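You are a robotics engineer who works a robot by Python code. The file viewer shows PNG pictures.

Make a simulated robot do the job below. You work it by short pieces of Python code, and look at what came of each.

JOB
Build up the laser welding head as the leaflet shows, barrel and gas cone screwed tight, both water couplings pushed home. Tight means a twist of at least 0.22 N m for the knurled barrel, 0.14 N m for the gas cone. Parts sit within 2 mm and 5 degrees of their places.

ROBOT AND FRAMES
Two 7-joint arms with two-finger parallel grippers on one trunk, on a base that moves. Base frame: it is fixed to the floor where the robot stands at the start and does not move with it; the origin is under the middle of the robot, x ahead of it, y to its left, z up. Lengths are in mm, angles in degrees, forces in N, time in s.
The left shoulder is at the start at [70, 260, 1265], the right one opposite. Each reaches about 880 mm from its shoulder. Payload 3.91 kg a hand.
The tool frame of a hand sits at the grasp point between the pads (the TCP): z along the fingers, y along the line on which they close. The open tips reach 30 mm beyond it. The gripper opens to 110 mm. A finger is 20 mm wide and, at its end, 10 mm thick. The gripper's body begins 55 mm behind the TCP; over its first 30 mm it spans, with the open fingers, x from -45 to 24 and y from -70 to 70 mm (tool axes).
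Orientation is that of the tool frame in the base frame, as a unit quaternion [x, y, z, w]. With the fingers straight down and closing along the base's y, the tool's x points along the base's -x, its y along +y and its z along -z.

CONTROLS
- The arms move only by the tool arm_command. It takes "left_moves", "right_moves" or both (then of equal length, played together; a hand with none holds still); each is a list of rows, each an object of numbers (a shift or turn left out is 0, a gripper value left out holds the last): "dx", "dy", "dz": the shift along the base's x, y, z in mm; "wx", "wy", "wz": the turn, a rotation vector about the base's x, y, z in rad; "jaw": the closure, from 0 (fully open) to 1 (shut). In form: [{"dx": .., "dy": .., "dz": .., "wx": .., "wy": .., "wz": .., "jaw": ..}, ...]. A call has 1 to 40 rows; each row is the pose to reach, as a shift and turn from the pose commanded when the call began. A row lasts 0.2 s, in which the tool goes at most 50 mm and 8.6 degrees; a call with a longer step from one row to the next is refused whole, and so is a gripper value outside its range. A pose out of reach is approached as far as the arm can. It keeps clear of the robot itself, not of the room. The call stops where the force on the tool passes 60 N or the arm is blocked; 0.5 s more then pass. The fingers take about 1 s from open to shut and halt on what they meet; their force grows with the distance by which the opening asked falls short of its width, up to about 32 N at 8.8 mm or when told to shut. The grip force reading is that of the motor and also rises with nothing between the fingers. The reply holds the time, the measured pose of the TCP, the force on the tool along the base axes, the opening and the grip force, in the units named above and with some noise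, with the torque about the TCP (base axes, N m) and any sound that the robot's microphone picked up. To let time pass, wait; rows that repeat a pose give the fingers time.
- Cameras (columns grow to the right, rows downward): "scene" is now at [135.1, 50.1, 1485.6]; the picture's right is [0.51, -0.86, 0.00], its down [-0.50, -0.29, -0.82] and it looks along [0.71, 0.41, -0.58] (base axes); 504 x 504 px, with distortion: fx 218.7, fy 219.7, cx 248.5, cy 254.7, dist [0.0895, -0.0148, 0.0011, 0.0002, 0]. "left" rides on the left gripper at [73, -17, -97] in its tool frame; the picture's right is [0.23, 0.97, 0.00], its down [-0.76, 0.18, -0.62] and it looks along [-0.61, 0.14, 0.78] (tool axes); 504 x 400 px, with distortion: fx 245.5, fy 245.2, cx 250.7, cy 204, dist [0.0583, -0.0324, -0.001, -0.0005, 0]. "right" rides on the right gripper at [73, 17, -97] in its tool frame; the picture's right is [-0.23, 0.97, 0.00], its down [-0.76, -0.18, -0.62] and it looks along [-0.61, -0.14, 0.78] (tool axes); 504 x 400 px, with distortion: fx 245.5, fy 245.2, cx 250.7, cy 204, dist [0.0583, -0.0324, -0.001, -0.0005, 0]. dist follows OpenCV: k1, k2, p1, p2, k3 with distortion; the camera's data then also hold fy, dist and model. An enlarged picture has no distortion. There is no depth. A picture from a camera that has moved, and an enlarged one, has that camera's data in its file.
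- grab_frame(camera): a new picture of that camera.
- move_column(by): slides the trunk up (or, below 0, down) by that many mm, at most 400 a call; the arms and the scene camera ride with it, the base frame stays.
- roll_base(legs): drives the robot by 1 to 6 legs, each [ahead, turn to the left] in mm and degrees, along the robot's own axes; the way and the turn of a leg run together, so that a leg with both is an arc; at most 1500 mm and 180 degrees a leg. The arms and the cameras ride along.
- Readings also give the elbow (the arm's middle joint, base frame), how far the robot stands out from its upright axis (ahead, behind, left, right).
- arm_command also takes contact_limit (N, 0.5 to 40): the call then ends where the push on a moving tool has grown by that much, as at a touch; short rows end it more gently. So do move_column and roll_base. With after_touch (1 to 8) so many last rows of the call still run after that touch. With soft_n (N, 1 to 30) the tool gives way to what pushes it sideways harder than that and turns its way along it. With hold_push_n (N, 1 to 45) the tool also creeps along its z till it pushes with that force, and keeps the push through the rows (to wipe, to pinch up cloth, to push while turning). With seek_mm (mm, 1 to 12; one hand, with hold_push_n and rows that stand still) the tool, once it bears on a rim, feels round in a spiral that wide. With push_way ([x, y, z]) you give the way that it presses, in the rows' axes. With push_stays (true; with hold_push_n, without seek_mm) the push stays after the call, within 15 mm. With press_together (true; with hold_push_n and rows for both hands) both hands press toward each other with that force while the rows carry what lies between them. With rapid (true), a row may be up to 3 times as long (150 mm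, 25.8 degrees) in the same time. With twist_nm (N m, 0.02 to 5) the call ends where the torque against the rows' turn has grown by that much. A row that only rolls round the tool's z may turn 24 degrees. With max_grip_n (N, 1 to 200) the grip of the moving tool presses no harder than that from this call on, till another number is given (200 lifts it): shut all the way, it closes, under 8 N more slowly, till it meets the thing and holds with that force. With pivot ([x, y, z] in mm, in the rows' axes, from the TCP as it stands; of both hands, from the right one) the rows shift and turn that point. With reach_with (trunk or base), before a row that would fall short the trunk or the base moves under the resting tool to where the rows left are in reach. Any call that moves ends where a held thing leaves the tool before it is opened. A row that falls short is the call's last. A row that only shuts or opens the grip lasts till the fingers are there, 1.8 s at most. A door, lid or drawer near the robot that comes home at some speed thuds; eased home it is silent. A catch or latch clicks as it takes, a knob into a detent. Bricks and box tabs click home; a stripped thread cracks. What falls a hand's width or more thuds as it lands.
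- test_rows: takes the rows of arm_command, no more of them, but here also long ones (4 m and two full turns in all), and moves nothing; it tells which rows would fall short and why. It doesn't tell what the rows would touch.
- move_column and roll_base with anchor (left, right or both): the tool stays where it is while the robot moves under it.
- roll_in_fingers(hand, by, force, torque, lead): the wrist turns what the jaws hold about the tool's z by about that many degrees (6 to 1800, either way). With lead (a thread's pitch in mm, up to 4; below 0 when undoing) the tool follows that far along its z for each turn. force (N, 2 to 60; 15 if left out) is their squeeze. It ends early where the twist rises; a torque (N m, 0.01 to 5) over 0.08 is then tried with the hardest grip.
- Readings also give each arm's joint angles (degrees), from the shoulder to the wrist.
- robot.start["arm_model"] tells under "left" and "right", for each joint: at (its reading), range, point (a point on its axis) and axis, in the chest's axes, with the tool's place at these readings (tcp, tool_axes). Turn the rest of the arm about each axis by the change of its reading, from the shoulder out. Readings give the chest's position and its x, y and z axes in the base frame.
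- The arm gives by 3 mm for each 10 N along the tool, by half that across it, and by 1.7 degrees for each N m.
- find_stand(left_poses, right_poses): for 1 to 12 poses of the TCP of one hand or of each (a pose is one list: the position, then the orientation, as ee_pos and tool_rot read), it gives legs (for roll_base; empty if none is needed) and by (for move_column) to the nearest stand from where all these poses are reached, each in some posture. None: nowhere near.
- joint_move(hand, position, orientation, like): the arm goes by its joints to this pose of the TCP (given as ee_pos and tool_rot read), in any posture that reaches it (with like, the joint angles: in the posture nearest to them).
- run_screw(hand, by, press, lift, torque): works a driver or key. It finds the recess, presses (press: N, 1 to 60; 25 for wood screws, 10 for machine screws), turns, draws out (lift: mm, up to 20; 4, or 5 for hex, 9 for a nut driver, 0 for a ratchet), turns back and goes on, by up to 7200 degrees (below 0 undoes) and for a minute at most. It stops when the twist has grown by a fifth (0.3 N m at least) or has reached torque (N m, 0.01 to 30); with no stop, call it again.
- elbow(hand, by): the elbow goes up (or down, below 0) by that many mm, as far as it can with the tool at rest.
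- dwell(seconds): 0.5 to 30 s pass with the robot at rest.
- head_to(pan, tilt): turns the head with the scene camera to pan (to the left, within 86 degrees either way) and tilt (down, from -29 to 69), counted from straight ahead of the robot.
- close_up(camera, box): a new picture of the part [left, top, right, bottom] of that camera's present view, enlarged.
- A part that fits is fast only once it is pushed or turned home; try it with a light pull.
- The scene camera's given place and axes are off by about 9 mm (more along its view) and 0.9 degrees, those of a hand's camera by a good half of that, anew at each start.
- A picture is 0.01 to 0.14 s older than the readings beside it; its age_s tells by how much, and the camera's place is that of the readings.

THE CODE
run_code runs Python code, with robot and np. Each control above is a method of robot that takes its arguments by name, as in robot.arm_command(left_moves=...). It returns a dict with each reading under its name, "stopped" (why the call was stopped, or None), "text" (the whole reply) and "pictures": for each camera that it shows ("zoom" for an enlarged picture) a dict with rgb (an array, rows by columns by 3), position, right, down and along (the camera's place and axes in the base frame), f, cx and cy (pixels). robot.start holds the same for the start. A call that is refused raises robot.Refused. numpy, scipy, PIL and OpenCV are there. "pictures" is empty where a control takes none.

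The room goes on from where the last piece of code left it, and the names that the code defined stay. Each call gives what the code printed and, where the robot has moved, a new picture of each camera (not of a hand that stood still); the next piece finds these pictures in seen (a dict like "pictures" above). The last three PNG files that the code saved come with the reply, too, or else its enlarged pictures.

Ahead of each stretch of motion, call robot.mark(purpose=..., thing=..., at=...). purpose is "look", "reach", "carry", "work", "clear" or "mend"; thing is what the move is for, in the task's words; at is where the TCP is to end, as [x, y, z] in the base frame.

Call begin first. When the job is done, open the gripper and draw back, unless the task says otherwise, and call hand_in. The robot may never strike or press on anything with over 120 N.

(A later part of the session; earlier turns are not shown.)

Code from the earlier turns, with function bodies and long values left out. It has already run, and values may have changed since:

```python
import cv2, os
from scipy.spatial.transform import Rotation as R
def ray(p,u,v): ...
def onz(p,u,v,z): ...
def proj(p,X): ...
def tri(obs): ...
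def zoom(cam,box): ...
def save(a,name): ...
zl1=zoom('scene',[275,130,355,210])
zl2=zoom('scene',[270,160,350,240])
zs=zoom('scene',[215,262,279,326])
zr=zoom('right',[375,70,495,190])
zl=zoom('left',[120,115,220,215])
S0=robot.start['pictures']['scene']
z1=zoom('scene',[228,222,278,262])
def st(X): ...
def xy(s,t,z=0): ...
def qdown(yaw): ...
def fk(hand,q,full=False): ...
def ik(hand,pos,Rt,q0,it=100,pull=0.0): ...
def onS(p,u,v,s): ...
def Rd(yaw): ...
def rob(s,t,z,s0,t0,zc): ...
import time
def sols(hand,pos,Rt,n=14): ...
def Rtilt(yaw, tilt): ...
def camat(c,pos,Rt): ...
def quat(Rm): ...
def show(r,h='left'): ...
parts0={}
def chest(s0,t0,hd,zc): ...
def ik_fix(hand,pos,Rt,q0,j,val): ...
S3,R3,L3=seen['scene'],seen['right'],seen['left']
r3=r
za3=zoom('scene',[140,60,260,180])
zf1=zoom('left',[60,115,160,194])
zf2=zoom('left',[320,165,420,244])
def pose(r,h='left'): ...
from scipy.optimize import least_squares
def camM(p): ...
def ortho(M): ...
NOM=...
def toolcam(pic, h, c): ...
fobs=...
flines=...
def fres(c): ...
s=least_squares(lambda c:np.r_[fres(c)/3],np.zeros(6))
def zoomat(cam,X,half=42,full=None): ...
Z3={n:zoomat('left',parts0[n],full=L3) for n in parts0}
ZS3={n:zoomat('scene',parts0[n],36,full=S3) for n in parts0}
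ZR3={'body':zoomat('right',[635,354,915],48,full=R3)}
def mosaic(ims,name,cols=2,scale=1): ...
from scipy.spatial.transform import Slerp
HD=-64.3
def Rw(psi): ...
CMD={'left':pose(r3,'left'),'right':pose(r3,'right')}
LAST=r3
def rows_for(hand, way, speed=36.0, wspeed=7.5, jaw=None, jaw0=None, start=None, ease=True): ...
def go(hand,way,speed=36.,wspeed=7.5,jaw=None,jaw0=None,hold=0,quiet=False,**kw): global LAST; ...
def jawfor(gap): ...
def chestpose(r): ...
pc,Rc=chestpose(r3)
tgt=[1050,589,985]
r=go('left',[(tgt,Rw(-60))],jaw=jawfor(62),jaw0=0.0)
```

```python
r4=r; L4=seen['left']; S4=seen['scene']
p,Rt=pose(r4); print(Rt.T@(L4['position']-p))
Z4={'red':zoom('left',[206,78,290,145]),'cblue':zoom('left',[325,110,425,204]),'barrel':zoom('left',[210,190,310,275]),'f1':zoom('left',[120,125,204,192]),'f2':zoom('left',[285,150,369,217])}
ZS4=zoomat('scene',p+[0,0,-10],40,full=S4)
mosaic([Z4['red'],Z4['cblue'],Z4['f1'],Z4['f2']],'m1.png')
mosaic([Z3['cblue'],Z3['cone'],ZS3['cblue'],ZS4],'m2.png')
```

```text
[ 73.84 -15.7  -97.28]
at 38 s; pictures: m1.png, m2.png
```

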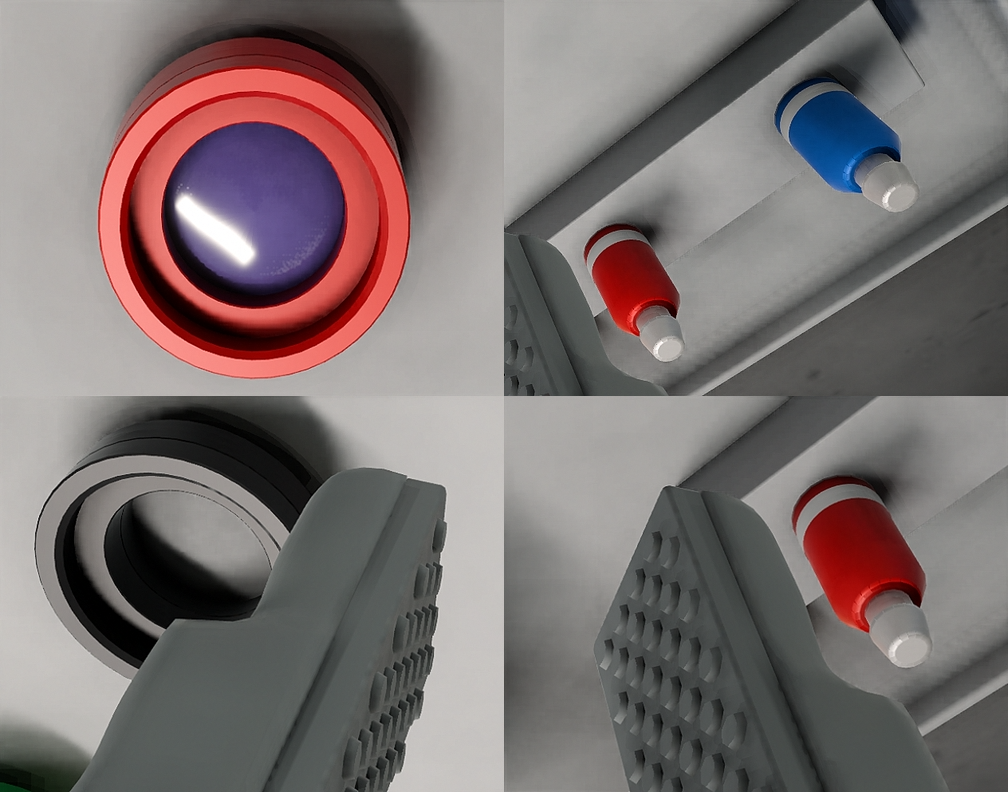

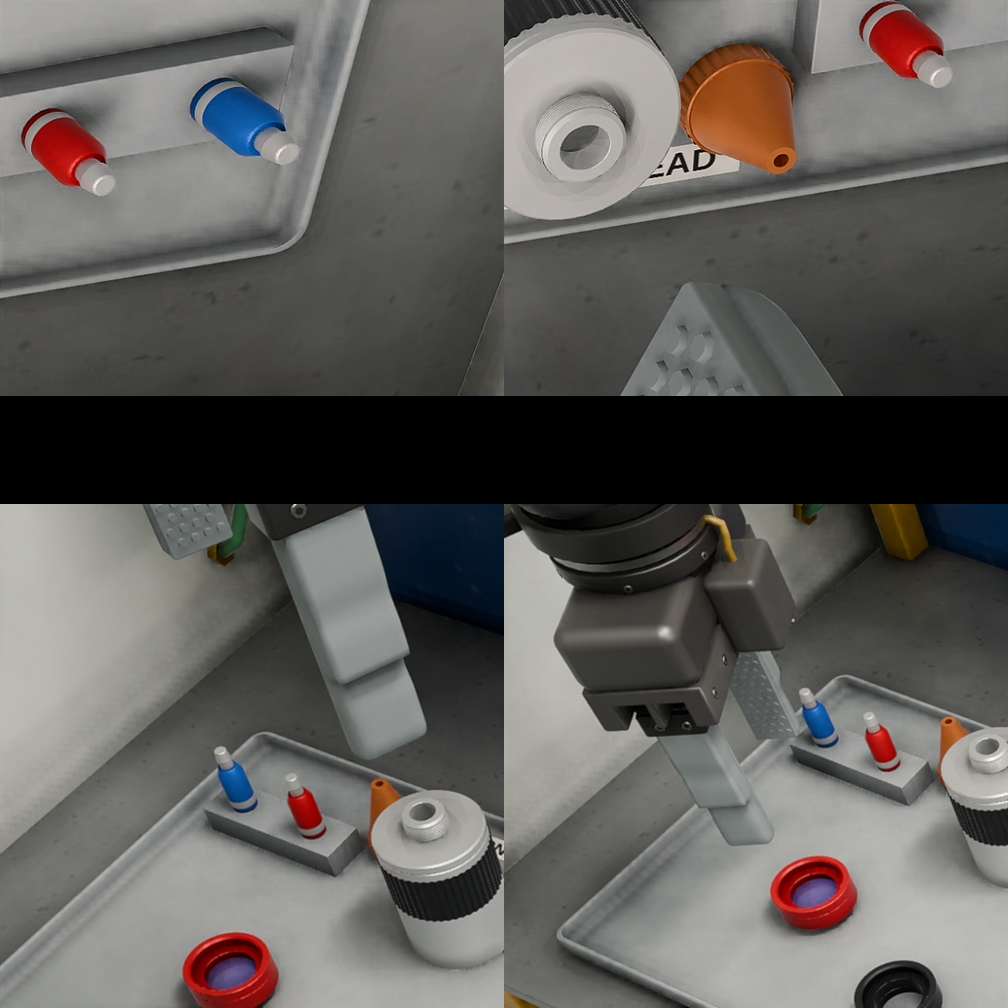

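```python
from scipy.ndimage import gaussian_filter, map_coordinates
from scipy.optimize import minimize
def pj(p,X):  # pinhole projection for enlarged pictures
    X=np.atleast_2d(X)-p['position']; z=X@p['along']
    return np.stack([p['cx']+p['f']*(X@p['right'])/z,p['cy']+p.get('fy',p['f'])*(X@p['down'])/z],1)
def circ(C,r,nrm=(0,0,1),n=120):
    nrm=np.array(nrm,float); a=np.cross(nrm,[0.3,1,0.01]); a/=np.linalg.norm(a); b=np.cross(nrm,a)
    t=np.linspace(0,2*np.pi,n,endpoint=False); return np.array(C)+r*(np.outer(np.cos(t),a)+np.outer(np.sin(t),b))
def grads(pic,sig):
    I=np.sqrt(pic['rgb'].astype(float)+8)*16
    return [np.stack([gaussian_filter(I[...,c],sig,order=o) for c in range(3)]) for o in ((0,1),(1,0))]
def edge_score(G,uv):
    t=np.roll(uv,-1,0)-np.roll(uv,1,0); nn=np.stack([t[:,1],-t[:,0]],1); nn/=np.linalg.norm(nn,axis=1)[:,None]
    g=np.stack([map_coordinates(G[0][c],uv.T[::-1],order=1)*nn[:,0]+map_coordinates(G[1][c],uv.T[::-1],order=1)*nn[:,1] for c in range(3)])
    return np.sqrt(np.linalg.norm(g,axis=0)+0.3)
def fitring(pic,uv0,dist0,radii,nrm=(0,0,1),rng_px=6,srange=0.06,fixd=False,draw=True):
    # returns centre pixel, distance along the ray (for the given radii) and an overlay
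    def Cof(x):
        o,w=ray(pic,x[0],x[1]); return o+w*dist0*(1+x[2]/100)
    def sc(x,G):
        C=Cof(x); return -sum(edge_score(G,pj(pic,circ(C,r,nrm))).mean() for r in radii)
    G=grads(pic,1.6); G1=grads(pic,0.9)
    cand=[(sc([uv0[0]+a,uv0[1]+b,c],G),uv0[0]+a,uv0[1]+b,c) for a in np.arange(-rng_px,rng_px+1,2) for b in np.arange(-rng_px,rng_px+1,2) for c in (np.linspace(-srange,srange,9)*100 if not fixd else [0])]
    x=np.array(min(cand)[1:])
    for g in (G,G1):
        if fixd: x[:2]=minimize(lambda y:sc([y[0],y[1],0],g),x[:2],method='Nelder-Mead',options=dict(initial_simplex=x[:2]+np.vstack([np.zeros(2),np.eye(2)*0.8]),xatol=0.03)).x
        else: x=minimize(sc,x,args=(g,),method='Nelder-Mead',options=dict(initial_simplex=x+np.vstack([np.zeros(3),np.diag([.8,.8,.5])]),xatol=0.03)).x
    C=Cof(x); im=pic['rgb'].copy()
    for r_ in radii:
        for u,v in pj(pic,circ(C,r_,nrm,40)): cv2.circle(im,(int(round(u)),int(round(v))),1,(255,255,0),-1)
    cv2.drawMarker(im,(int(round(x[0])),int(round(x[1]))),(0,255,255),cv2.MARKER_CROSS,10)
    return dict(uv=x[:2],d=dist0*(1+x[2]/100),C=C,im=im,s=-sc(x,G1))
def corr(pic,h,c):
    # picture with the mount correction c (mm and deg in the tool's axes; for the scene camera in its own axes)
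    M=ortho(camM(pic)); B=M@NOM[h][1].T if h!='scene' else M
    M2=B@R.from_rotvec(np.radians(c[3:6])).as_matrix()@B.T@M
    d=dict(pic); d.update(position=np.array(pic['position'])+B@c[:3],right=M2[:,0],down=M2[:,1],along=M2[:,2]); return d
cL=np.array([-5.4,1.3,9.2,0,-0.1,0.2])
pp=corr(Z4['red'],'left',cL); o,w=ray(pp,254,222); d0=(878-o[2])/w[2]
for nm,uv in dict(l=(100,225),r=(408,225),t=(255,69),b=(255,376),il=(120,225),ir=(388,225),it=(255,91),ib=(255,355)).items(): print(nm,np.linalg.norm(onz(pp,*uv,878)-onz(pp,254,222,878)))
F={}
F['red4']=fitring(pp,(254,222),d0,[19.2,16.6],rng_px=8)
print(d0,F['red4']['uv'],F['red4']['d'],F['red4']['C'])
for n,uv in dict(red=(287,141),black=(272,140),green=(267,149),blue=(259,165)).items():
    pp=corr(Z3[n],'left',cL); o,w=ray(pp,*uv); F[n+'3']=f=fitring(pp,uv,(878-o[2])/w[2],[19.2,16.6]); print(n,f['uv'],f['d'],f['C'])
mosaic([F[k]['im'] for k in F],'m1.png',3)
```

```text
l 20.014044954315015
r 20.017854652952558
t 18.59767319743023
b 21.30966667054666
il 17.416583156050716
ir 17.418474484552682
it 16.063719987346214
ib 18.231162126226337
203.7435805646053 [253.78 233.43] 194.02394767487002 [1049.54  592.48  887.62]
red [286.56 144.72] 416.73312945213087 [1040.82  592.25  895.08]
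black [271.46 142.91] 387.6083466581298 [952.68 590.91 893.69]
green [266.3  151.09] 379.9069580794493 [885.66 551.52 895.58]
blue [258.45 168.37] 409.07133663760703 [903.   465.83 891.79]
at 38 s; pictures: m1.png
```

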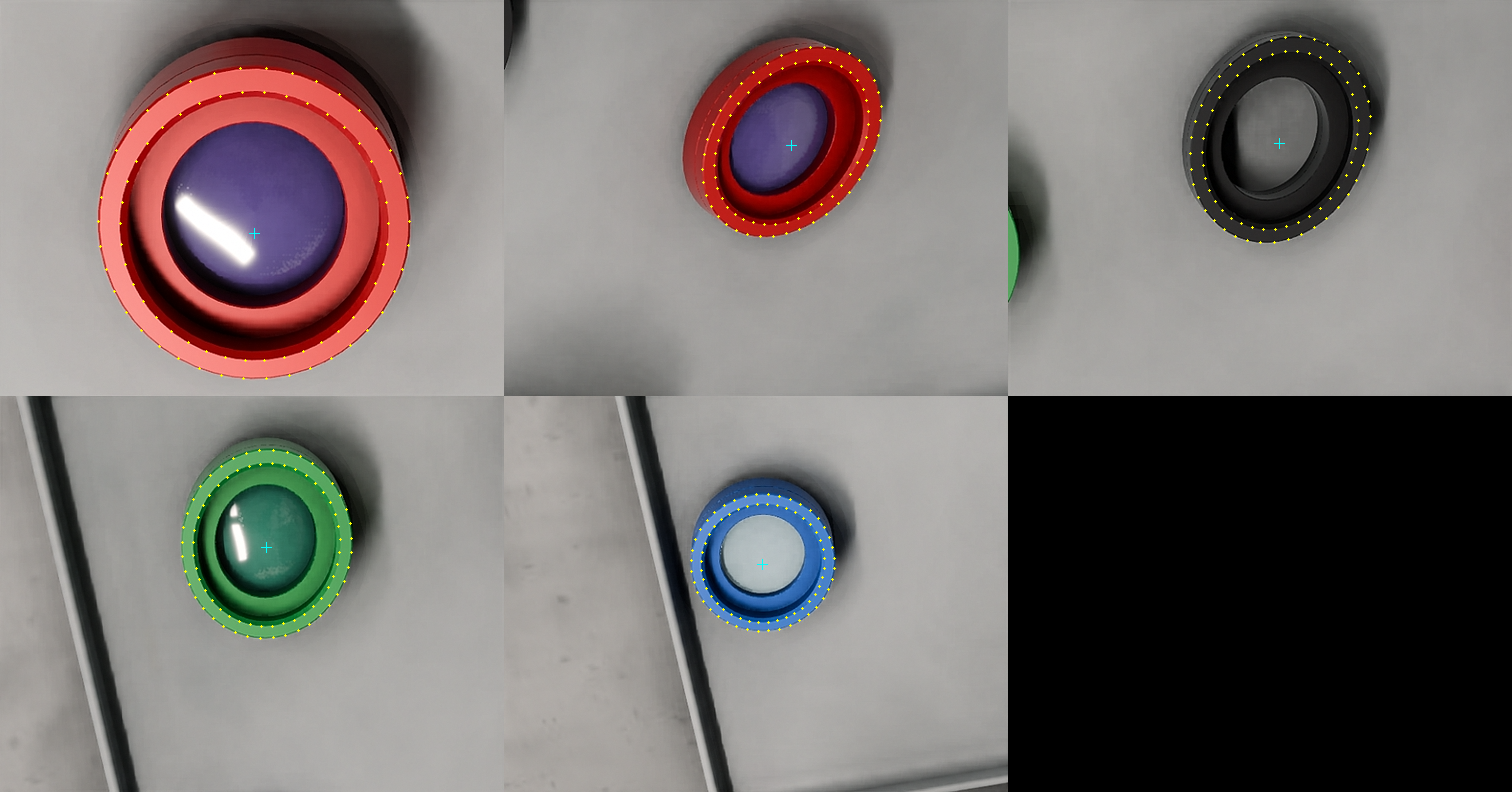

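```python
for n in ('red','black','green','blue'):
    pp=ZS3[n]; X=F[n+'3']['C'].copy(); X=onz(corr(Z3[n],'left',cL),*F[n+'3']['uv'],876)
    uv=pj(pp,X)[0]; F[n+'S']=f=fitring(pp,uv,np.linalg.norm(X-pp['position'])*0.955,[19.2,16.6],rng_px=22,srange=0.03); print(n,uv,f['uv'],f['d'])
mosaic([F[n+'S']['im'][150:354,150:354] for n in ('red','black','green','blue')]+[Z4['barrel']['rgb'][192:,150:354]],'m1.png',3,2)
```

```text
red [237.12 261.08] [228.13 252.15] 798.8680272834554
black [232.97 257.94] [227.73 252.06] 737.426360795176
green [236.57 257.37] [232.18 248.33] 701.9301564349928
blue [233.16 250.96] [233.18 244.27] 734.3926357995427
at 38 s; pictures: m1.png
```

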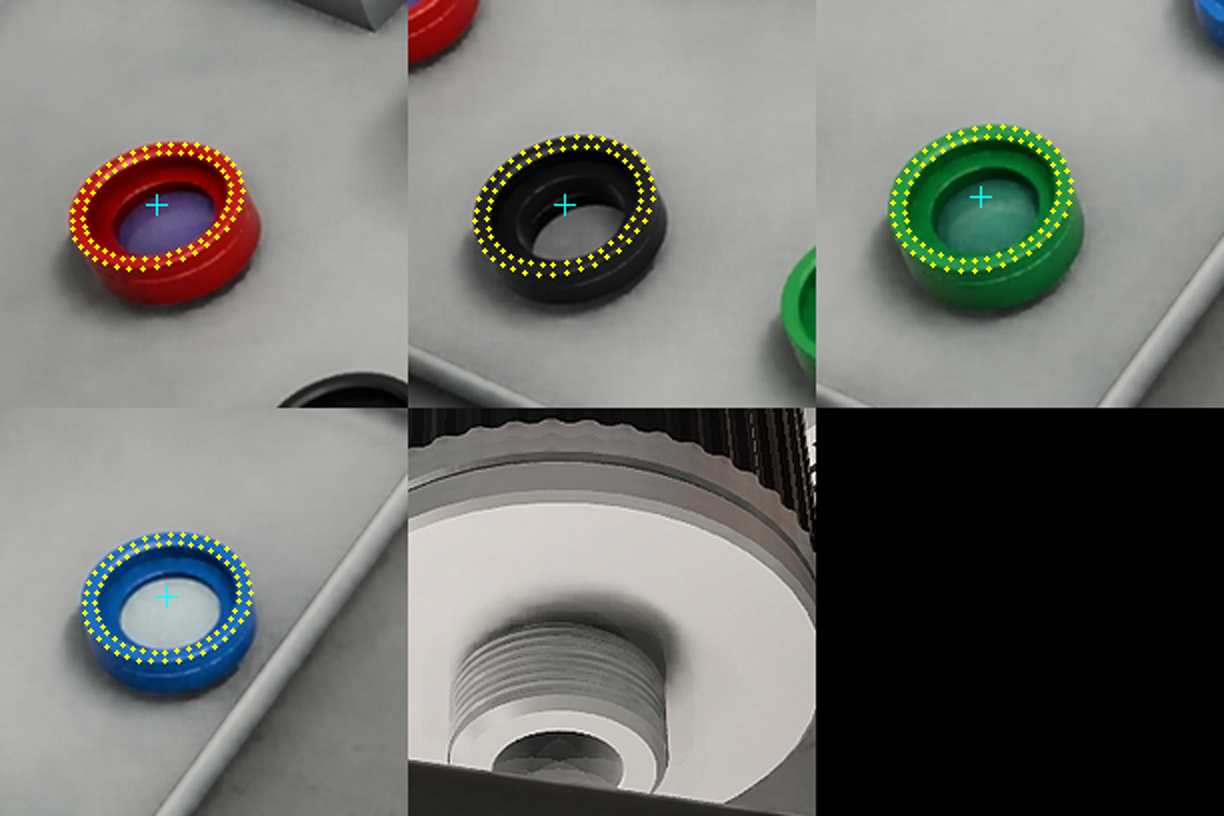

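```python
OBS=[]  # (view id, camera, picture, point name, uv, sigma px, ring distance or None)
def ob(vid,cam,pic,name,uv,sig=1.5,d=None): OBS.append((vid,cam,pic,name,np.array(uv,float),sig,d))
for n in ('red','black','green','blue'):
    ob('L3','left',Z3[n],n,F[n+'3']['uv'],0.7,F[n+'3']['d']); ob('S3','scene',ZS3[n],n,F[n+'S']['uv'],0.8)
ob('L4','left',Z4['red'],'red',F['red4']['uv'],0.7,F['red4']['d'])
ob('L3','left',Z3['cblue'],'cblue',(287,153)); ob('L3','left',Z3['cblue'],'cred',(103,185))
ob('L4','left',Z4['cblue'],'cblue',(398,196)); ob('L4','left',Z4['cblue'],'cred',(164,349)); ob('L4','left',Z4['f2'],'cred',(406,253))
ob('S3','scene',ZS3['cblue'],'cblue',(220.5,246)); ob('S3','scene',ZS3['cblue'],'cred',(291,273))
ob('L3','left',Z3['cone'],'cone',(280,160)); ob('S3','scene',ZS3['cblue'],'cone',(380,280))
ob('L3','left',Z3['cone'],'barrel',(79,151)); ob('S3','scene',ZS3['cblue'],'barrel',(426,304)); ob('L4','left',Z4['barrel'],'barrel',(225,374),2.5)
for n,uv in dict(pred=(154,288.5),sNL=(157,224),sFL=(272,202),bNL=(76,147),bFL=(394,80)).items(): ob('L3','left',Z3['body'],n,uv,2)
for n,uv in dict(pred=(364,293),pblue=(173,219),sNL=(300,318.5),sFL=(196,277),sFR=(236,193),sNR=(336,231),bNL=(364,441),bFL=(80,323),bNR=(424,272),collar=(270,243)).items(): ob('S3','scene',ZS3['body'],n,uv)
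for n,uv in dict(pred=(244.5,111),pblue=(271,279.5),sNL=(332,143),sFL=(339,234.5),sFR=(195,262),sNR=(173.5,174.5),bFL=(387,211),collar=(264,226)).items(): ob('R3','right',ZR3['body'],n,uv)
for n,a,b,c in [('pred',(232,291.5),(261.5,183),(162,191.5)),('pblue',(251,153.5),(302.5,310),(240.5,343.5)),('collar',(242.5,203),(296,258.5),(195,280.5)),('sNL',(181,252),(327.5,186),(229,221.5)),('sFL',(194.5,178),(347,257.5),(270,304)),('sFR',(300,185),(244,309),(176,320.5)),('bNL',(119.5,379),(310.5,61),(258,89))]:
    ob('S0','scene',zs,n,a); ob('R0','right',zr,n,b); ob('L0','left',zl,n,c)
for n,uv in dict(red=(193,159),black=(107,238),green=(102,317),blue=(280,359),barrel=(338,135),cone=(403,143),cblue=(370,60),cred=(368,96)).items(): ob('S0','scene',z1,n,uv,2.5)
fobs+= [(Z4['f1'],[10,-30.85,30],(446,89)),(Z4['f2'],[10,30.85,30],(164,89)),(Z4['f2'],[-10,30.85,30],(88,254))]
def shift(pic,v,org):
    Rr_=R.from_rotvec(np.radians(v[3:])).as_matrix(); d=dict(pic)
    d.update(position=Rr_@(pic['position']-org)+org+v[:3],right=Rr_@pic['right'],down=Rr_@pic['down'],along=Rr_@pic['along']); return d
PT={}
def BA(vs=(0.6,0.08),usef=True,verbose=True,old=('S0','R0','L0')):
    names=sorted({o[3] for o in OBS}); vids=sorted({o[0] for o in OBS}); cams=['left','right','scene']
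    for n in names:
        if n not in PT: PT[n]=tri([(o[2],*o[4]) for o in OBS if o[3]==n])[0] if sum(o[3]==n for o in OBS)>1 else None
    x0=np.r_[np.concatenate([CAL[c] for c in cams]),1.04,np.zeros(6*len(vids)+6),np.concatenate([PT[n] for n in names])]
    nv=len(vids)
    def un(x): return {c:x[6*i:6*i+6] for i,c in enumerate(cams)},x[18],{v:x[19+6*i:25+6*i] for i,v in enumerate(vids)},x[19+6*nv:25+6*nv],dict(zip(names,x[25+6*nv:].reshape(-1,3)))
    def res(x,det=False):
        C,k,V,B0,Pn=un(x); e=[]; cache={}; dd=[]
        for vid,cam,pic,n,uv,sg,d in OBS:
            if vid not in cache:
                pp=corr(pic,cam,C[cam]); pp=shift(pp,V[vid],pp['position'])
                if vid in old: pp=shift(pp,B0,np.zeros(3))
                cache[vid]=pp
            pp=dict(cache[vid]); pp.update(f=pic['f'],fy=pic['f'],cx=pic['cx'],cy=pic['cy'])
            er=pj(pp,Pn[n])[0]-uv; e+=list(er/sg); dd.append((vid,n,er))
            if d is not None: e.append((np.linalg.norm(Pn[n]-pp['position'])/(d*k)-1)/0.003)
        if det: return dd
        for c,(a,b) in zip(cams,[(5,.4),(5,.4),(8,.7)]): e+=list(C[c][:3]/a)+list(C[c][3:]/b)
        for v in vids: e+=list(V[v][:3]/vs[0])+list(V[v][3:]/vs[1])
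        e+=list(B0[:3]/2)+list(B0[3:]/0.15)
        if usef: e+=list(fres(C['left'])/6)
        return np.array(e)
    s=least_squares(res,x0,loss='soft_l1',f_scale=2,max_nfev=15); C,k,V,B0,Pn=un(s.x)
    cov=np.sqrt(np.diag(np.linalg.inv(s.jac.T@s.jac)))
    if verbose:
        print('cost',s.cost,'n',len(s.fun),'ring R',19.2*k,16.6*k)
        for i,c in enumerate(cams): print(c,C[c],'+-',cov[6*i:6*i+6])
        for v in vids: print(v,V[v])
        print('B0',B0,'fres',fres(C['left']).round(1))
        print([(a,b,c.round(1)) for a,b,c in res(s.x,True) if np.abs(c).max()>2.5])
        for n in names: print(n,Pn[n].round(1),end='; ')
        print()
    return C,k,V,Pn
CAL={'left':cL,'right':np.zeros(6),'scene':np.zeros(6)}
C_,k_,V_,Pn=BA(usef=False)
C_,k_,V_,Pn=BA(usef=True)
```

```text
Traceback (most recent call last):
  File "code29", line 58, in <module>
    C_,k_,V_,Pn=BA(usef=False)
                ~~^^^^^^^^^^^^
  File "code29", line 27, in BA
    x0=np.r_[np.concatenate([CAL[c] for c in cams]),1.04,np.zeros(6*len(vids)+6),np.concatenate([PT[n] for n in names])]
                                                                                 ~~~~~~~~~~~~~~^^^^^^^^^^^^^^^^^^^^^^^^
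ValueError: all the input arrays must have same number of dimensions, but the array at index 0 has 1 dimension(s) and the array at index 2 has 0 dimension(s)
at 38 s; pictures: none, as the robot has not moved
```

```python
ob('S0','scene',zs,'bNR',(336.5,396)); ob('R0','right',zr,'bNR',(114,178)); PT.clear()
C_,k_,V_,Pn=BA(usef=False)
C_,k_,V_,Pn=BA(usef=True)
```

```text
cost 492.0394690845806 n 221 ring R 19.765110297190297 17.088584944445778
left [-5.21  1.27  8.97  0.    0.1  -0.01] +- [3.   2.61 3.78 0.27 0.29 0.25]
right [ 0.02 -0.   -0.02 -0.04  0.05 -0.1 ] +- [2.65 2.66 3.71 0.29 0.31 0.28]
scene [-0.03 -0.03  0.04  0.   -0.09 -0.08] +- [3.4  4.12 4.06 0.29 0.24 0.23]
L0 [-0.   -0.03  0.01 -0.16 -0.03 -0.1 ]
L3 [ 0.03  0.05  0.16 -0.04 -0.17  0.16]
L4 [ 0.05  0.12  0.05  0.18 -0.1   0.09]
R0 [-0.02  0.02  0.01  0.1   0.07  0.09]
R3 [ 0.01 -0.02  0.01 -0.03 -0.06 -0.06]
S0 [ 0.01  0.01  0.01  0.05  0.02 -0.05]
S3 [ 0.04  0.   -0.01 -0.02  0.02  0.14]
B0 [-0.01 -0.    0.02  0.07 -0.19 -0.09] fres [ -0.5   2.3  -1.5   6.6  -2.9   1.9  -7.   10.1   0.8   5.3 -10.9   2.7
  -9.1   8.2   1.4   0.1  -7.9  -9.9]
[('L3', 'red', array([ 8.1, -0.4])), ('L3', 'black', array([ 1.2, -4.3])), ('L3', 'green', array([-6.9, -1. ])), ('L3', 'blue', array([-7.1,  5.2])), ('L4', 'red', array([ -7.1, -13.1])), ('L3', 'cblue', array([14.7,  8.2])), ('L3', 'cred', array([10.9,  9.8])), ('L4', 'cblue', array([22.5, -5.5])), ('L4', 'cred', array([13.6,  4.1])), ('L4', 'cred', array([18.1,  7.1])), ('S3', 'cblue', array([3.4, 2.1])), ('S3', 'cred', array([3.4, 0.7])), ('L3', 'cone', array([4.3, 5.2])), ('S3', 'cone', array([1.7, 3.3])), ('L3', 'barrel', array([ 0.7, 11.5])), ('S3', 'barrel', array([0.7, 3.1])), ('L4', 'barrel', array([-4.1, 23.6])), ('L3', 'pred', array([-19.1,  10.5])),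 ('L3', 'sNL', array([-18.9,  10.3])), ('L3', 'sFL', array([-15.9,   9. ])), ('L3', 'bNL', array([-18.2,   8.3])), ('L3', 'bFL', array([-18. ,   4.6])), ('S3', 'pred', array([-4.1, -1. ])), ('S3', 'sNL', array([-3.4, -1.6])), ('S3', 'sNR', array([3.6, 1.1])), ('S3', 'bNL', array([-4.6, -2.7])), ('S3', 'bNR', array([ 1. , -3.5])), ('R3', 'pblue', array([-2.3,  2.7])), ('R3', 'sFR', array([-4.6,  2.7])), ('R3', 'bFL', array([ 6.1, -3.9])), ('R3', 'collar', array([-4.,  3.])), ('S0', 'pred', array([-2.6, -3.3])), ('L0', 'pred', array([-2.9, -1. ])), ('L0', 'collar', array([-1.2,  2.6])), ('S0', 'bNL', array([-1.3, -2.6])), ('R0', 'bNL', array([ 2.7, -4.7])), ('S0', 'red', array([1.4, 3.6])), ('S0', 'black', array([-0.1,  4.4])), ('S0', 'green', array([-1.1,  5.2])), ('S0', 'blue', array([-1. ,  4.9])), ('S0', 'bNR', array([-0.6, -3.2])), ('R0', 'bNR', array([-3.7,  0.1]))]
bFL [673.  428.  881.1]; bNL [550.1 369.5 882.8]; bNR [590.6 280.4 883.6]; barrel [1014.3  488.   945.8]; black [957.1 592.7 881.5]; blue [904.8 461.2 881.2]; cblue [1152.   537.5  915.8]; collar [632.4 353.4 929.6]; cone [1087.9  484.9  907. ]; cred [1110.9  518.4  916.4]; green [886.3 551.  885.9]; pblue [674.1 372.8 919. ]; pred [591.3 335.6 919.8]; red [1049.9  594.4  883.6]; sFL [643.9 387.3 920.2]; sFR [665.2 341.1 920.5]; sNL [599.9 366.9 920.5]; sNR [617.8 321.5 923.2]; 
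cost 461.4665619072461 n 239 ring R 19.782163319200667 17.10332870305891
left [-5.17  1.21  8.77  0.04  0.08 -0.01] +- [0.46 0.55 0.66 0.2  0.2  0.18]
right [ 0.02 -0.01 -0.03 -0.04  0.06 -0.11] +- [2.52 2.57 3.04 0.29 0.3  0.27]
scene [-0.05 -0.05  0.07  0.   -0.09 -0.09] +- [2.89 3.63 2.64 0.26 0.21 0.19]
L0 [-0.01 -0.04  0.01 -0.16  0.01 -0.11]
L3 [ 0.03  0.09  0.29 -0.06 -0.19  0.17]
L4 [ 0.09  0.21  0.11  0.24 -0.14  0.11]
R0 [-0.03  0.02  0.01  0.1   0.07  0.08]
R3 [ 0.01 -0.03  0.02 -0.03 -0.07 -0.07]
S0 [ 0.02  0.02  0.01  0.06  0.03 -0.07]
S3 [ 0.06  0.   -0.03 -0.03  0.02  0.14]
B0 [-0.02 -0.    0.03  0.03 -0.18 -0.12] fres [  1.5   1.5   0.4   5.5  -2.5   1.2  -6.5   9.2   2.7   4.3 -10.2   1.7
  -8.3   7.1   2.8   1.2  -7.4  -9.2]
[('L3', 'red', array([ 8.1, -0.5])), ('L3', 'black', array([ 1.6, -4.9])), ('L3', 'green', array([-6.1, -1.8])), ('L3', 'blue', array([-6.5,  3.8])), ('L4', 'red', array([-6.1, -9.8])), ('L3', 'cblue', array([14.3,  7.3])), ('L3', 'cred', array([10.6,  8.6])), ('L4', 'cblue', array([21. , -3.8])), ('L4', 'cred', array([12.5,  4.9])), ('L4', 'cred', array([16.5,  8.2])), ('S3', 'cblue', array([3.4, 2.1])), ('S3', 'cred', array([3.3, 0.9])), ('L3', 'cone', array([4.3, 4.2])), ('S3', 'cone', array([1.6, 3.4])), ('L3', 'barrel', array([ 0.8, 10.3])), ('S3', 'barrel', array([0.6, 3.1])), ('L4', 'barrel', array([-4.2, 24. ])), ('L3', 'pred', array([-18.1,   9.1])), ('L3', 'sNL', array([-17.8,   9. ])), ('L3', 'sFL', array([-15. ,   7.8])), ('L3', 'bNL', array([-17.2,   7. ])), ('L3', 'bFL', array([-17.2,   3.5])), ('S3', 'pred', array([-4.1, -0.8])), ('S3', 'sNL', array([-3.4, -1.4])), ('S3', 'sNR', array([3.6, 1.2])), ('S3', 'bNL', array([-4.6, -2.6])), ('S3', 'bNR', array([ 1. , -3.3])), ('R3', 'pblue', array([-2.1,  2.7])), ('R3', 'sFR',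 array([-4.4,  2.6])), ('R3', 'bFL', array([ 6.2, -3.8])), ('R3', 'collar', array([-3.8,  2.9])), ('S0', 'pred', array([-2.3, -3.1])), ('L0', 'pred', array([-2.7, -1.2])), ('R0', 'bNL', array([ 2.5, -4.7])), ('S0', 'red', array([1.2, 3.2])), ('S0', 'black', array([-0.4,  4. ])), ('S0', 'green', array([-1.2,  4.8])), ('S0', 'blue', array([-1.2,  4.6])), ('S0', 'bNR', array([-0.3, -2.9])), ('R0', 'bNR', array([-4. ,  0.1]))]
bFL [673.  427.9 881.1]; bNL [550.1 369.5 882.8]; bNR [590.6 280.4 883.6]; barrel [1014.4  488.   945.8]; black [957.1 592.7 881.5]; blue [904.9 461.2 881.2]; cblue [1151.9  537.5  915.7]; collar [632.4 353.4 929.6]; cone [1087.9  484.9  907. ]; cred [1110.8  518.4  916.3]; green [886.4 551.  885.9]; pblue [674.  372.8 919. ]; pred [591.3 335.6 919.8]; red [1049.9  594.3  883.6]; sFL [643.9 387.3 920.2]; sFR [665.2 341.1 920.5]; sNL [599.9 366.9 920.5]; sNR [617.8 321.5 923.2];
at 38 s; pictures: none, as the robot has not moved
```

```python
def fres(c,kf=1.0):
    e=[]
    def tc(z):
        d=toolcam(z,'left',c); d['f']=z['f']*kf; d['fy']=d['f']; return d
    for z,X,uv in fobs: e+=list(pj(tc(z),np.array(X))[0]-uv)
    for z,X,uv in flines:
        a,b=pj(tc(z),np.array([X+[30],X+[-10]])); d=(b-a)/np.linalg.norm(b-a); e.append(d[0]*(uv[1]-a[1])-d[1]*(uv[0]-a[0]))
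    return np.array(e)
def BA(vs=(0.6,0.08),usef=True,verbose=True,old=('S0','R0','L0'),sf=1e-5):
    names=sorted({o[3] for o in OBS}); vids=sorted({o[0] for o in OBS}); cams=['left','right','scene']
    for n in names:
        if PT.get(n) is None: PT[n]=tri([(o[2],*o[4]) for o in OBS if o[3]==n])[0]
    x0=np.r_[np.concatenate([CAL[c][:6] for c in cams]),1.04,np.zeros(6*len(vids)+6),np.concatenate([PT[n] for n in names]),0,0,0]
    nv=len(vids)
    def un(x): return {c:np.r_[x[6*i:6*i+6],1+x[-3+i]] for i,c in enumerate(cams)},x[18],{v:x[19+6*i:25+6*i] for i,v in enumerate(vids)},x[19+6*nv:25+6*nv],dict(zip(names,x[25+6*nv:-3].reshape(-1,3)))
    def res(x,det=False):
        C,k,V,B0,Pn=un(x); e=[]; cache={}; dd=[]
        for vid,cam,pic,n,uv,sg,d in OBS:
            if vid not in cache:
                pp=corr(pic,cam,C[cam]); pp=shift(pp,V[vid],pp['position'])
                if vid in old: pp=shift(pp,B0,np.zeros(3))
                cache[vid]=pp
            kf=C[cam][6]
            pp=dict(cache[vid]); pp.update(f=pic['f']*kf,fy=pic['f']*kf,cx=pic['cx'],cy=pic['cy'])
            er=pj(pp,Pn[n])[0]-uv; e+=list(er/sg); dd.append((vid,n,er))
            if d is not None: e.append((np.linalg.norm(Pn[n]-pp['position'])/(d*k*kf)-1)/0.003)
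        if det: return dd
        for c,(a,b) in zip(cams,[(5,.4),(5,.4),(8,.7)]): e+=list(C[c][:3]/a)+list(C[c][3:6]/b)+[(C[c][6]-1)/sf]
        for v in vids: e+=list(V[v][:3]/vs[0])+list(V[v][3:]/vs[1])
        e+=list(B0[:3]/2)+list(B0[3:]/0.15)
        if usef: e+=list(fres(C['left'],C['left'][6])/6)
        return np.array(e)
    x=x0.copy()
    for it in range(6):
        e=res(x); J=np.array([(res(x+np.eye(len(x))[i]*1e-4)-e)/1e-4 for i in range(len(x))]).T
        w=1/np.sqrt(np.sqrt(1+(e/2)**2)) if it>1 else np.ones(len(e))
        x=x-np.linalg.lstsq(J*w[:,None],e*w,rcond=None)[0]
    C,k,V,B0,Pn=un(x); e=res(x)
    cov=np.sqrt(np.diag(np.linalg.inv(J.T@J)))
    if verbose:
        print('chi2',(e**2).sum(),'n',len(e)-len(x),'ring R',19.2*k,16.6*k)
        for i,c in enumerate(cams): print(c,C[c][:6],round(C[c][6],4),'+-',cov[6*i:6*i+6])
        for v in vids: print(v,V[v],end='; ')
        print('\nB0',B0,'fres',fres(C['left'],C['left'][6]).round(1))
        print([(a,b,c.round(1)) for a,b,c in res(x,True) if np.abs(c).max()>2.5])
        for n in names: print(n,Pn[n].round(1),end='; ')
        print('\n')
    return C,k,V,Pn
t_=time.time()
C_,k_,V_,Pn=BA(usef=False)
C_,k_,V_,Pn=BA(usef=True,sf=0.02)
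C_,k_,V_,Pn=BA(usef=True); print(time.time()-t_)
```

```text
chi2 39.59654743930736 n 100 ring R 19.89440855737817 17.200374065233213
left [-5.07 -0.95  7.65 -0.23 -0.15 -0.09] 1.0 +- [2.35 2.03 2.87 0.21 0.21 0.21]
right [ 2.49 -0.42 -5.87 -0.02 -0.   -0.13] 1.0 +- [2.39 2.4  3.31 0.26 0.28 0.25]
scene [-8.13 -1.69 11.82 -0.09  0.38 -0.01] 1.0 +- [2.8  3.52 3.14 0.23 0.2  0.19]
L0 [-0.17  0.02 -0.11  0.    0.03  0.  ]; L3 [ 0.17 -0.4  -0.14 -0.03 -0.03 -0.01]; L4 [-0.08  0.24  0.16  0.01  0.03  0.01]; R0 [-0.08 -0.06 -0.01 -0.01  0.01  0.  ]; R3 [-0.02  0.05  0.1   0.01 -0.01  0.  ]; S0 [ 0.15 -0.04  0.08 -0.02 -0.03 -0.03]; S3 [ 0.02  0.18 -0.08  0.04 -0.01  0.02]; 
B0 [-1.12 -0.88 -0.48  0.01 -0.02 -0.05] fres [21.3 -3.9 18.3 -0.9  6.4 -6.2  2.   0.8 23.4 -2.5  3.3 -6.3  4.4 -2.3
 26.7 17.1  8.8  4.7]
[('S3', 'barrel', array([-1.3,  3. ])), ('S0', 'green', array([-0.7,  3.6])), ('S0', 'blue', array([0. , 2.7])), ('S0', 'cone', array([ 2.7, -1.5]))]
bFL [677.1 428.7 880.5]; bNL [553.5 371.1 880.9]; bNR [594.3 284.2 880. ]; barrel [1013.1  487.2  943.5]; black [956.1 589.7 881.4]; blue [905.  460.1 880.4]; cblue [1148.   535.3  914.7]; collar [635.  356.2 927.6]; cone [1085.9  482.9  906.3]; cred [1107.6  516.8  914.7]; green [886.6 548.7 884.5]; pblue [676.3 375.3 917.4]; pred [594.7 337.6 917.4]; red [1047.7  591.5  883. ]; sFL [646.7 389.1 918.7]; sFR [667.9 343.8 918.5]; sNL [603.1 368.8 918.5]; sNR [624.2 323.6 918.6]; 

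chi2 42.369057464313315 n 118 ring R 19.822659755826454 17.138341247224957
left [-5.09  0.8   9.04 -0.1  -0.15  0.06] 1.006 +- [0.46 0.41 0.79 0.15 0.16 0.14]
right [ 1.04 -0.28 -2.6   0.03  0.01  0.02] 0.9926 +- [3.01 2.3  3.52 0.27 0.28 0.24]
scene [-9.83 -1.48 10.3  -0.14  0.49  0.06] 1.0066 +- [2.25 2.74 5.65 0.2  0.17 0.15]
L0 [-0.11  0.02 -0.04  0.    0.02  0.  ]; L3 [ 0.12 -0.14  0.12 -0.01 -0.03 -0.02]; L4 [-0.21  0.14 -0.07  0.01  0.03  0.01]; R0 [-0.03  0.02 -0.    0.    0.01  0.  ]; R3 [ 0.   -0.02  0.04  0.   -0.01 -0.01]; S0 [ 0.06 -0.14  0.01 -0.03 -0.01 -0.03]; S3 [ 0.16  0.12 -0.06  0.03 -0.03  0.01]; 
B0 [-0.92 -1.06 -0.36  0.04 -0.04 -0.04] fres [ 0.  -3.  -0.7  2.3  3.9 -3.6 -1.   5.4  3.4 -1.  -4.3 -3.8 -3.1  2.8
  2.5 -0.1  1.5 -1.9]
[('S3', 'barrel', array([-1.2,  3.1])), ('S0', 'green', array([-1. ,  3.5])), ('S0', 'blue', array([-0.1,  2.7])), ('S0', 'cone', array([ 2.6, -1.6]))]
bFL [678.1 428.6 878.6]; bNL [554.5 371.3 879. ]; bNR [595.1 284.2 878.1]; barrel [1013.6  486.2  941.2]; black [957.  588.6 879.2]; blue [905.7 459.4 878.4]; cblue [1148.4  533.7  912.1]; collar [635.9 356.2 925.7]; cone [1086.   481.7  904.1]; cred [1107.9  515.4  912.3]; green [887.6 547.9 882.5]; pblue [677.2 375.2 915.6]; pred [595.6 337.7 915.4]; red [1048.3  590.2  880.9]; sFL [647.7 389.1 916.9]; sFR [668.8 343.7 916.5]; sNL [604.1 368.9 916.6]; sNR [625.1 323.6 916.6]; 

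chi2 45.051196133092894 n 118 ring R 19.88432546501745 17.19165639162967
left [-5.44  0.84  9.7  -0.12 -0.19  0.06] 1.0 +- [0.37 0.4  0.56 0.15 0.15 0.13]
right [ 2.51 -0.12 -5.   -0.02  0.04 -0.03] 1.0 +- [2.29 2.3  2.62 0.26 0.28 0.23]
scene [-9.69 -2.07 13.54 -0.18  0.5   0.06] 1.0 +- [2.22 2.66 1.84 0.19 0.17 0.15]
L0 [-0.15 -0.01 -0.09 -0.    0.03 -0.  ]; L3 [ 0.12 -0.37 -0.07 -0.03 -0.03 -0.02]; L4 [-0.09  0.28  0.11  0.01  0.02  0.01]; R0 [-0.07 -0.01 -0.    0.    0.01  0.  ]; R3 [-0.    0.01  0.07  0.01 -0.01 -0.  ]; S0 [ 0.12 -0.06  0.06 -0.02 -0.02 -0.03]; S3 [ 0.07  0.15 -0.07  0.03 -0.01  0.01]; 
B0 [-1.1  -0.94 -0.39  0.02 -0.02 -0.04] fres [ 0.1 -2.8 -0.3  2.6  3.8 -3.3 -1.2  5.5  3.7 -0.7 -4.1 -3.4 -3.2  3.
  1.5  0.1  2.2 -1.9]
[('S3', 'barrel', array([-1.4,  3. ])), ('S0', 'green', array([-0.6,  3.5])), ('S0', 'blue', array([0.1, 2.7])), ('S0', 'cone', array([ 2.6, -1.4]))]
bFL [677.6 428.6 879.2]; bNL [553.9 371.3 879.7]; bNR [594.5 284.3 878.7]; barrel [1013.7  486.3  941.5]; black [956.9 588.8 879.4]; blue [905.6 459.4 878.5]; cblue [1148.6  534.   912.5]; collar [635.3 356.2 926.3]; cone [1086.4  481.8  904.2]; cred [1108.2  515.7  912.6]; green [887.4 548.1 882.7]; pblue [676.7 375.2 916.1]; pred [595.  337.7 916.1]; red [1048.4  590.4  881. ]; sFL [647.2 389.1 917.4]; sFR [668.2 343.7 917.1]; sNL [603.5 368.9 917.2]; sNR [624.5 323.6 917.3]; 

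4.3945231437683105
at 38 s; pictures: none, as the robot has not moved
```

```python
CAL={c:C_[c][:6] for c in C_}; PT.update(Pn)
def cp(pic,h): return corr(pic,h,CAL[h])
def toolpose(pic,h='left'):
    B=ortho(camM(pic))@NOM[h][1].T; return np.array(pic['position'])-B@NOM[h][0],B
def zside(pic,uv,C,rad,near=True):
    # height at which the pixel's ray meets the upright cylinder
    o,w=ray(pic,*uv); d=o[:2]-C[:2]; a=w[:2]@w[:2]; b=d@w[:2]; c=d@d-rad**2
    t=(-b+(-1 if near else 1)*np.sqrt(b*b-a*c))/a; return (o+t*w)[2]
pp=cp(Z4['red'],'left'); Cr=onz(pp,*F['red4']['uv'],881); print(Cr,toolpose(L4)[0],r4['left_ee_pos'])
print('red top,groove,bottom',[zside(pp,(255,v),Cr,20) for v in (69,56,37)])
print('recess wall',[zside(pp,(255,v),Cr,17.2,False) for v in (359,351)], 'inner floor',[zside(pp,(255,v),Cr,16,False) for v in (351,334)])
def overlay(pic,circles,name=None,sc=2):
    im=cv2.resize(pic['rgb'],None,fx=sc,fy=sc,interpolation=cv2.INTER_CUBIC)
    cols=[(255,255,0),(0,255,255),(255,0,255),(0,255,0),(255,128,0),(255,255,255)]
    for i,cc in enumerate(circles):
        for u,v in pj(pic,circ(cc[0],cc[1],cc[2] if len(cc)>2 else (0,0,1),48)): cv2.circle(im,(int(round((u+.5)*sc-.5)),int(round((v+.5)*sc-.5))),1,cols[i%6],-1)
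    if name: save(im,name)
    return im
zr_t=zoom('right',[250,190,330,254])
save(cv2.resize(zr_t['rgb'],None,fx=2,fy=2,interpolation=cv2.INTER_CUBIC),'m1.png')
Cc=PT['collar']
mosaic([overlay(cp(ZR3['body'],'right'),[(Cc,20),(Cc,17.2),(Cc-[0,0,10],20.5)])],'m2.png',1)
```

```text
[1048.59  590.12  881.  ] [1049.46  587.37  982.85] [1048.0, 587.6, 982.4]
red top,groove,bottom [np.float64(882.0178605079432), np.float64(876.1121048843146), np.float64(866.9036107825511)]
recess wall [np.float64(880.6430658472761), np.float64(878.0446039963061)] inner floor [np.float64(880.7682122994677), np.float64(875.1493703133424)]
at 38 s; pictures: m1.png, m2.png
```

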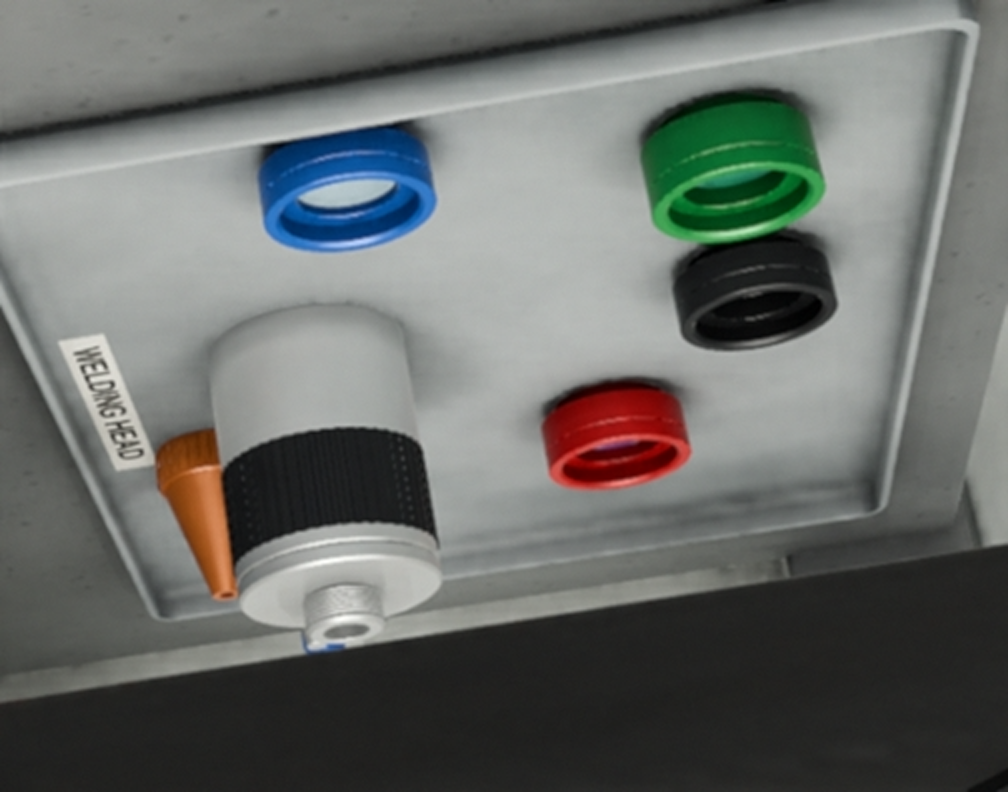

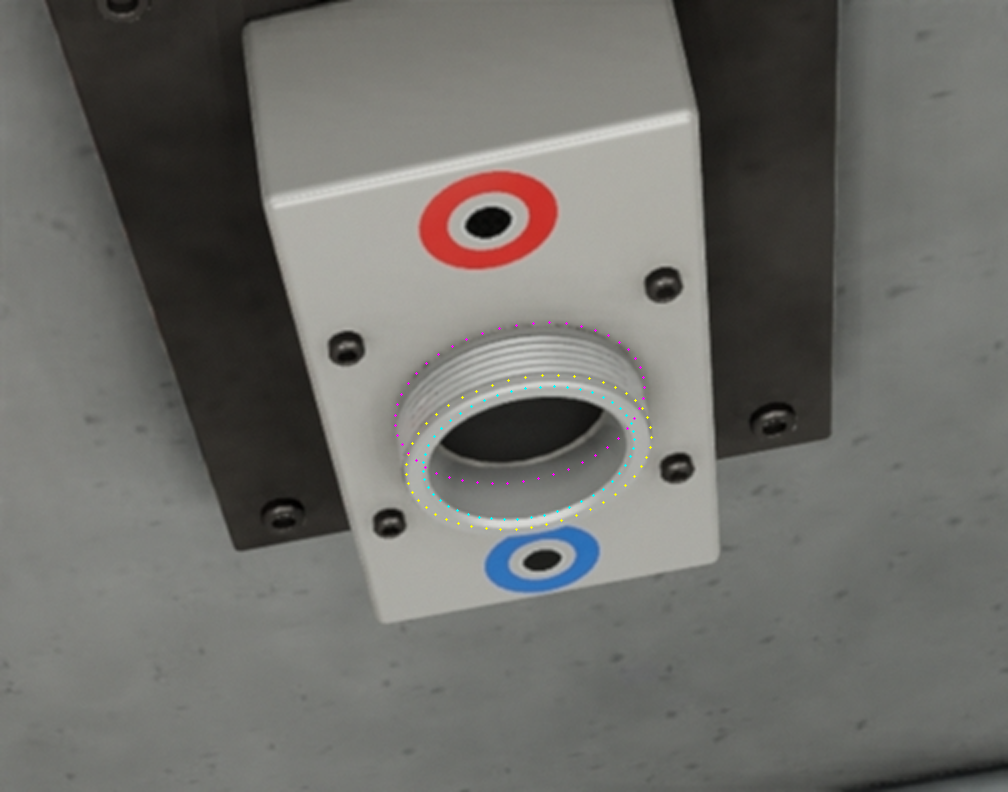

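```python
OFF={'left':np.zeros(3),'right':np.zeros(3)}
def sync(hand='left',r=None):
    r=r or LAST; pic=r['pictures'].get(hand) if r.get('pictures') else None
    if pic is None: pic=robot.grab_frame(camera=hand)['pictures'][hand]
    p,B=toolpose(pic,hand); OFF[hand]=CMD[hand][0]-p; return p,B,pic
def goc(hand,way,**kw):  # way in camera-derived coordinates
    r=go(hand,[(np.array(w[0],float)+OFF[hand],w[1]) for w in way],**kw)
    o=OFF[hand].copy(); p,B,pic=sync(hand,r)
    print('   cam-TCP',p,'miss',p-np.array(way[-1][0]),'tilt',np.degrees(R.from_matrix(B@way[-1][1].T).as_rotvec()))
    return r
print(LAST['pictures'].keys()); sync('left'); print(OFF)
tgt=[1048.5,590.2,899.5]
robot.mark(purpose='reach',thing='red lens ring',at=tgt)
r=goc('left',[([1048.5,590.2,950],Rw(-60)),(tgt,Rw(-60))],speed=24)
```

```text
dict_keys([])
{'left': array([0.54, 1.63, 2.15]), 'right': array([0., 0., 0.])}
t 38.9 stopped None
left pos [1048.4, 587.9, 901.8] rot [0.886, 0.464, 0.001, -0.001] F [0.1, 0.4, -0.4] T [0.0, -0.03, -0.03] gap 61.7 gf 0.2
   q [101.3, 67.8, -128.0, 92.7, -62.3, 2.9, 53.9] elbow [1004.8, 794.4, 1274.4]
   extra: ["left joints allow a turn about the tool's z of: [230.0, -120.0]"]
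   err [-0.64 -3.93  0.15] [ 0.15 -0.05 -0.42] elbow st [1247.92  288.79 1274.4 ]
   cam-TCP [1049.5   589.87  902.53] miss [ 1.   -0.33  3.03] tilt [ 0.11 -0.07 -0.36]
at 39 s; pictures: scene, left
```

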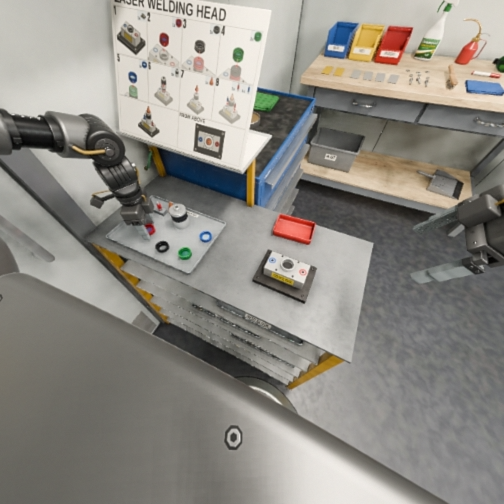

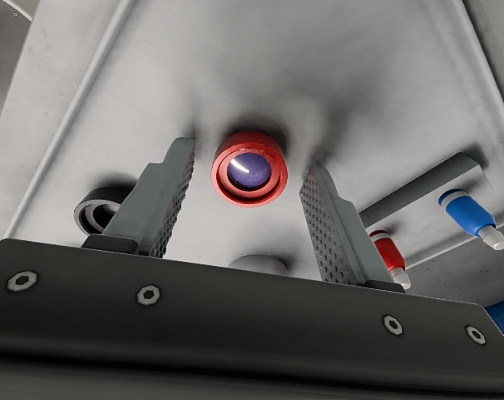

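```python
RO,RI=19.9,17.2
def tc(pic,h='left'): return toolcam(pic,h,CAL[h])
def zoomtool(X,half=42,h='left',full=None):
    pic=tc(full if full is not None else LAST['pictures'].get(h,seen.get(h)),h); u,v=proj(pic,X)[0]; hv=half*400/504
    return zoom(h,[round(u-half),round(v-hv),round(u+half),round(v+hv)])
def ring_tool(X0,radii=(RO,RI),rng_px=30,half=50,srange=0.04,**kw):
    z=zoomtool(X0,half); t=tc(z); uv=pj(t,np.array(X0,float))[0]
    f=fitring(t,uv,np.linalg.norm(np.array(X0)-t['position']),list(radii),rng_px=rng_px,srange=srange,**kw); f['pic']=z; return f
L5=seen['left']; r5=r
f=ring_tool([0,0,21.5]); print(f['C'],f['d'],f['s']); F['red5']=f
p,B=toolpose(L5); print('ring world by cam pose',p+B@f['C'],'by ee',pose(r5)[0]+pose(r5)[1]@f['C'])
t4=tc(Z4['red']); f4=fitring(t4,F['red4']['uv'],201,[RO,RI]); p,B=toolpose(L4); print(f4['C'],'ring world L4',p+B@f4['C'],'by ee',pose(r4)[0]+pose(r4)[1]@f4['C'])
def fkw(r,h='left'):
    pc,Rc=chestpose(r); p,Rt=fk(h,r[h+'_joint angles']); return pc+Rc@p,Rc@Rt
for rr,pic in ((r3,L3),(r4,L4),(r5,L5)): print('ee',pose(rr)[0],'cam',toolpose(pic)[0],'fk',fkw(rr)[0],'chest',rr['chest position'],rr['robot x, y, heading'])
g=robot.grab_frame(camera='left'); print(toolpose(g['pictures']['left'])[0], g['text'][:300])
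save(f['im'],'m1.png')
```

```text
[-0.62 -1.02 21.  ] 128.86841141700182 11.158100780742089
ring world by cam pose [1048.33  589.98  881.53] by ee [1047.23  588.02  880.8 ]
[  1.79  -2.49 102.31] ring world L4 [1048.54  589.97  880.53] by ee [1047.22  590.39  880.09]
ee [ 874.9  550.7 1181.2] cam [ 873.94  551.41 1180.65] fk [ 873.97  549.73 1180.08] chest [358.4, 745.3, 1264.1] [358.8, 747.1, -64.3]
ee [1048.   587.6  982.4] cam [1049.46  587.37  982.85] fk [1047.91  587.38  982.29] chest [358.4, 745.8, 1262.2] [358.8, 747.1, -64.3]
ee [1048.4  587.9  901.8] cam [1049.5   589.87  902.53] fk [1048.73  588.77  902.35] chest [358.7, 745.7, 1262.0] [358.8, 747.1, -64.3]
[1049.5   589.87  902.53] taken
at 39 s; pictures: m1.png
```

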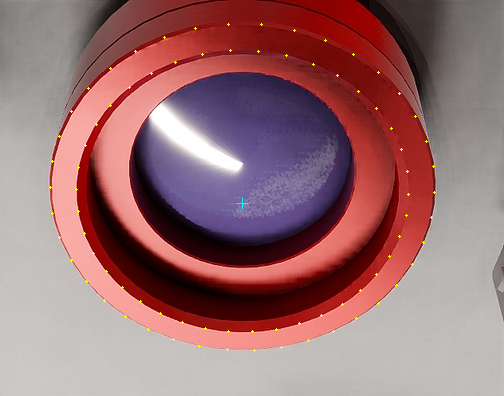

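```python
def rel(hand,d,Rn=None,n=1,jaw=None,hold=0,post=None,**kw):
    # small shift d (base axes) from the commanded pose, in n rows; post: list of jaw values for further rows
    global LAST
    p0,R0=CMD[hand]; d=np.array(d,float); wv=R.from_matrix(Rn@R0.T).as_rotvec() if Rn is not None else np.zeros(3)
    rows=[dict(dx=float(d[0]*k),dy=float(d[1]*k),dz=float(d[2]*k),wx=float(wv[0]*k),wy=float(wv[1]*k),wz=float(wv[2]*k)) for k in np.arange(1,n+1)/n]
    if jaw is not None:
        for row in rows: row['jaw']=jaw
    rows+=[dict(rows[-1]) for _ in range(hold)]
    for j in (post or []): rows.append(dict(rows[-1],jaw=float(j)))
    before=CMD[hand][0]-OFF[hand]
    r=robot.arm_command(**{hand+'_moves':rows},**kw); LAST=r
    CMD[hand]=(p0+d,Rn if Rn is not None else R0) if not r['stopped'] else pose(r,hand)
    show(r,hand); p,B,pic=sync(hand,r); print('   cam-TCP',p,'moved',p-before,'asked',d,'tilt',np.degrees(R.from_matrix(B@CMD[hand][1].T).as_rotvec()))
    return r
p,B=toolpose(L5)
robot.mark(purpose='reach',thing='red lens ring',at=[1048.4,590,900])
r=rel('left',B@np.array([-0.6,-1.0,2.2]),post=[1.0],max_grip_n=14)
f=ring_tool([0,0,19]); print(f['C'],f['d'],f['s']); save(f['im'],'m1.png')
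```

```text
t 40.8 stopped None
left pos [1046.5, 590.1, 899.2] rot [0.886, 0.464, -0.001, -0.002] F [-0.3, 0.1, -0.8] T [0.02, -0.06, 0.01] gap 39.5 gf 12.5
   q [100.9, 68.0, -127.9, 93.0, -62.1, 2.7, 54.1] elbow [1004.1, 798.7, 1274.3]
   extra: ["left joints allow a turn about the tool's z of: [230.0, -120.0]"]
   cam-TCP [1046.52  592.07  898.97] moved [-2.97  2.2  -3.56] asked [-1.16  0.08 -2.2 ] tilt [-0.04  0.04 -0.26]
[-0.21  0.18 18.61] 126.79682043740928 10.587778772532562
at 41 s; pictures: scene, left, m1.png
```

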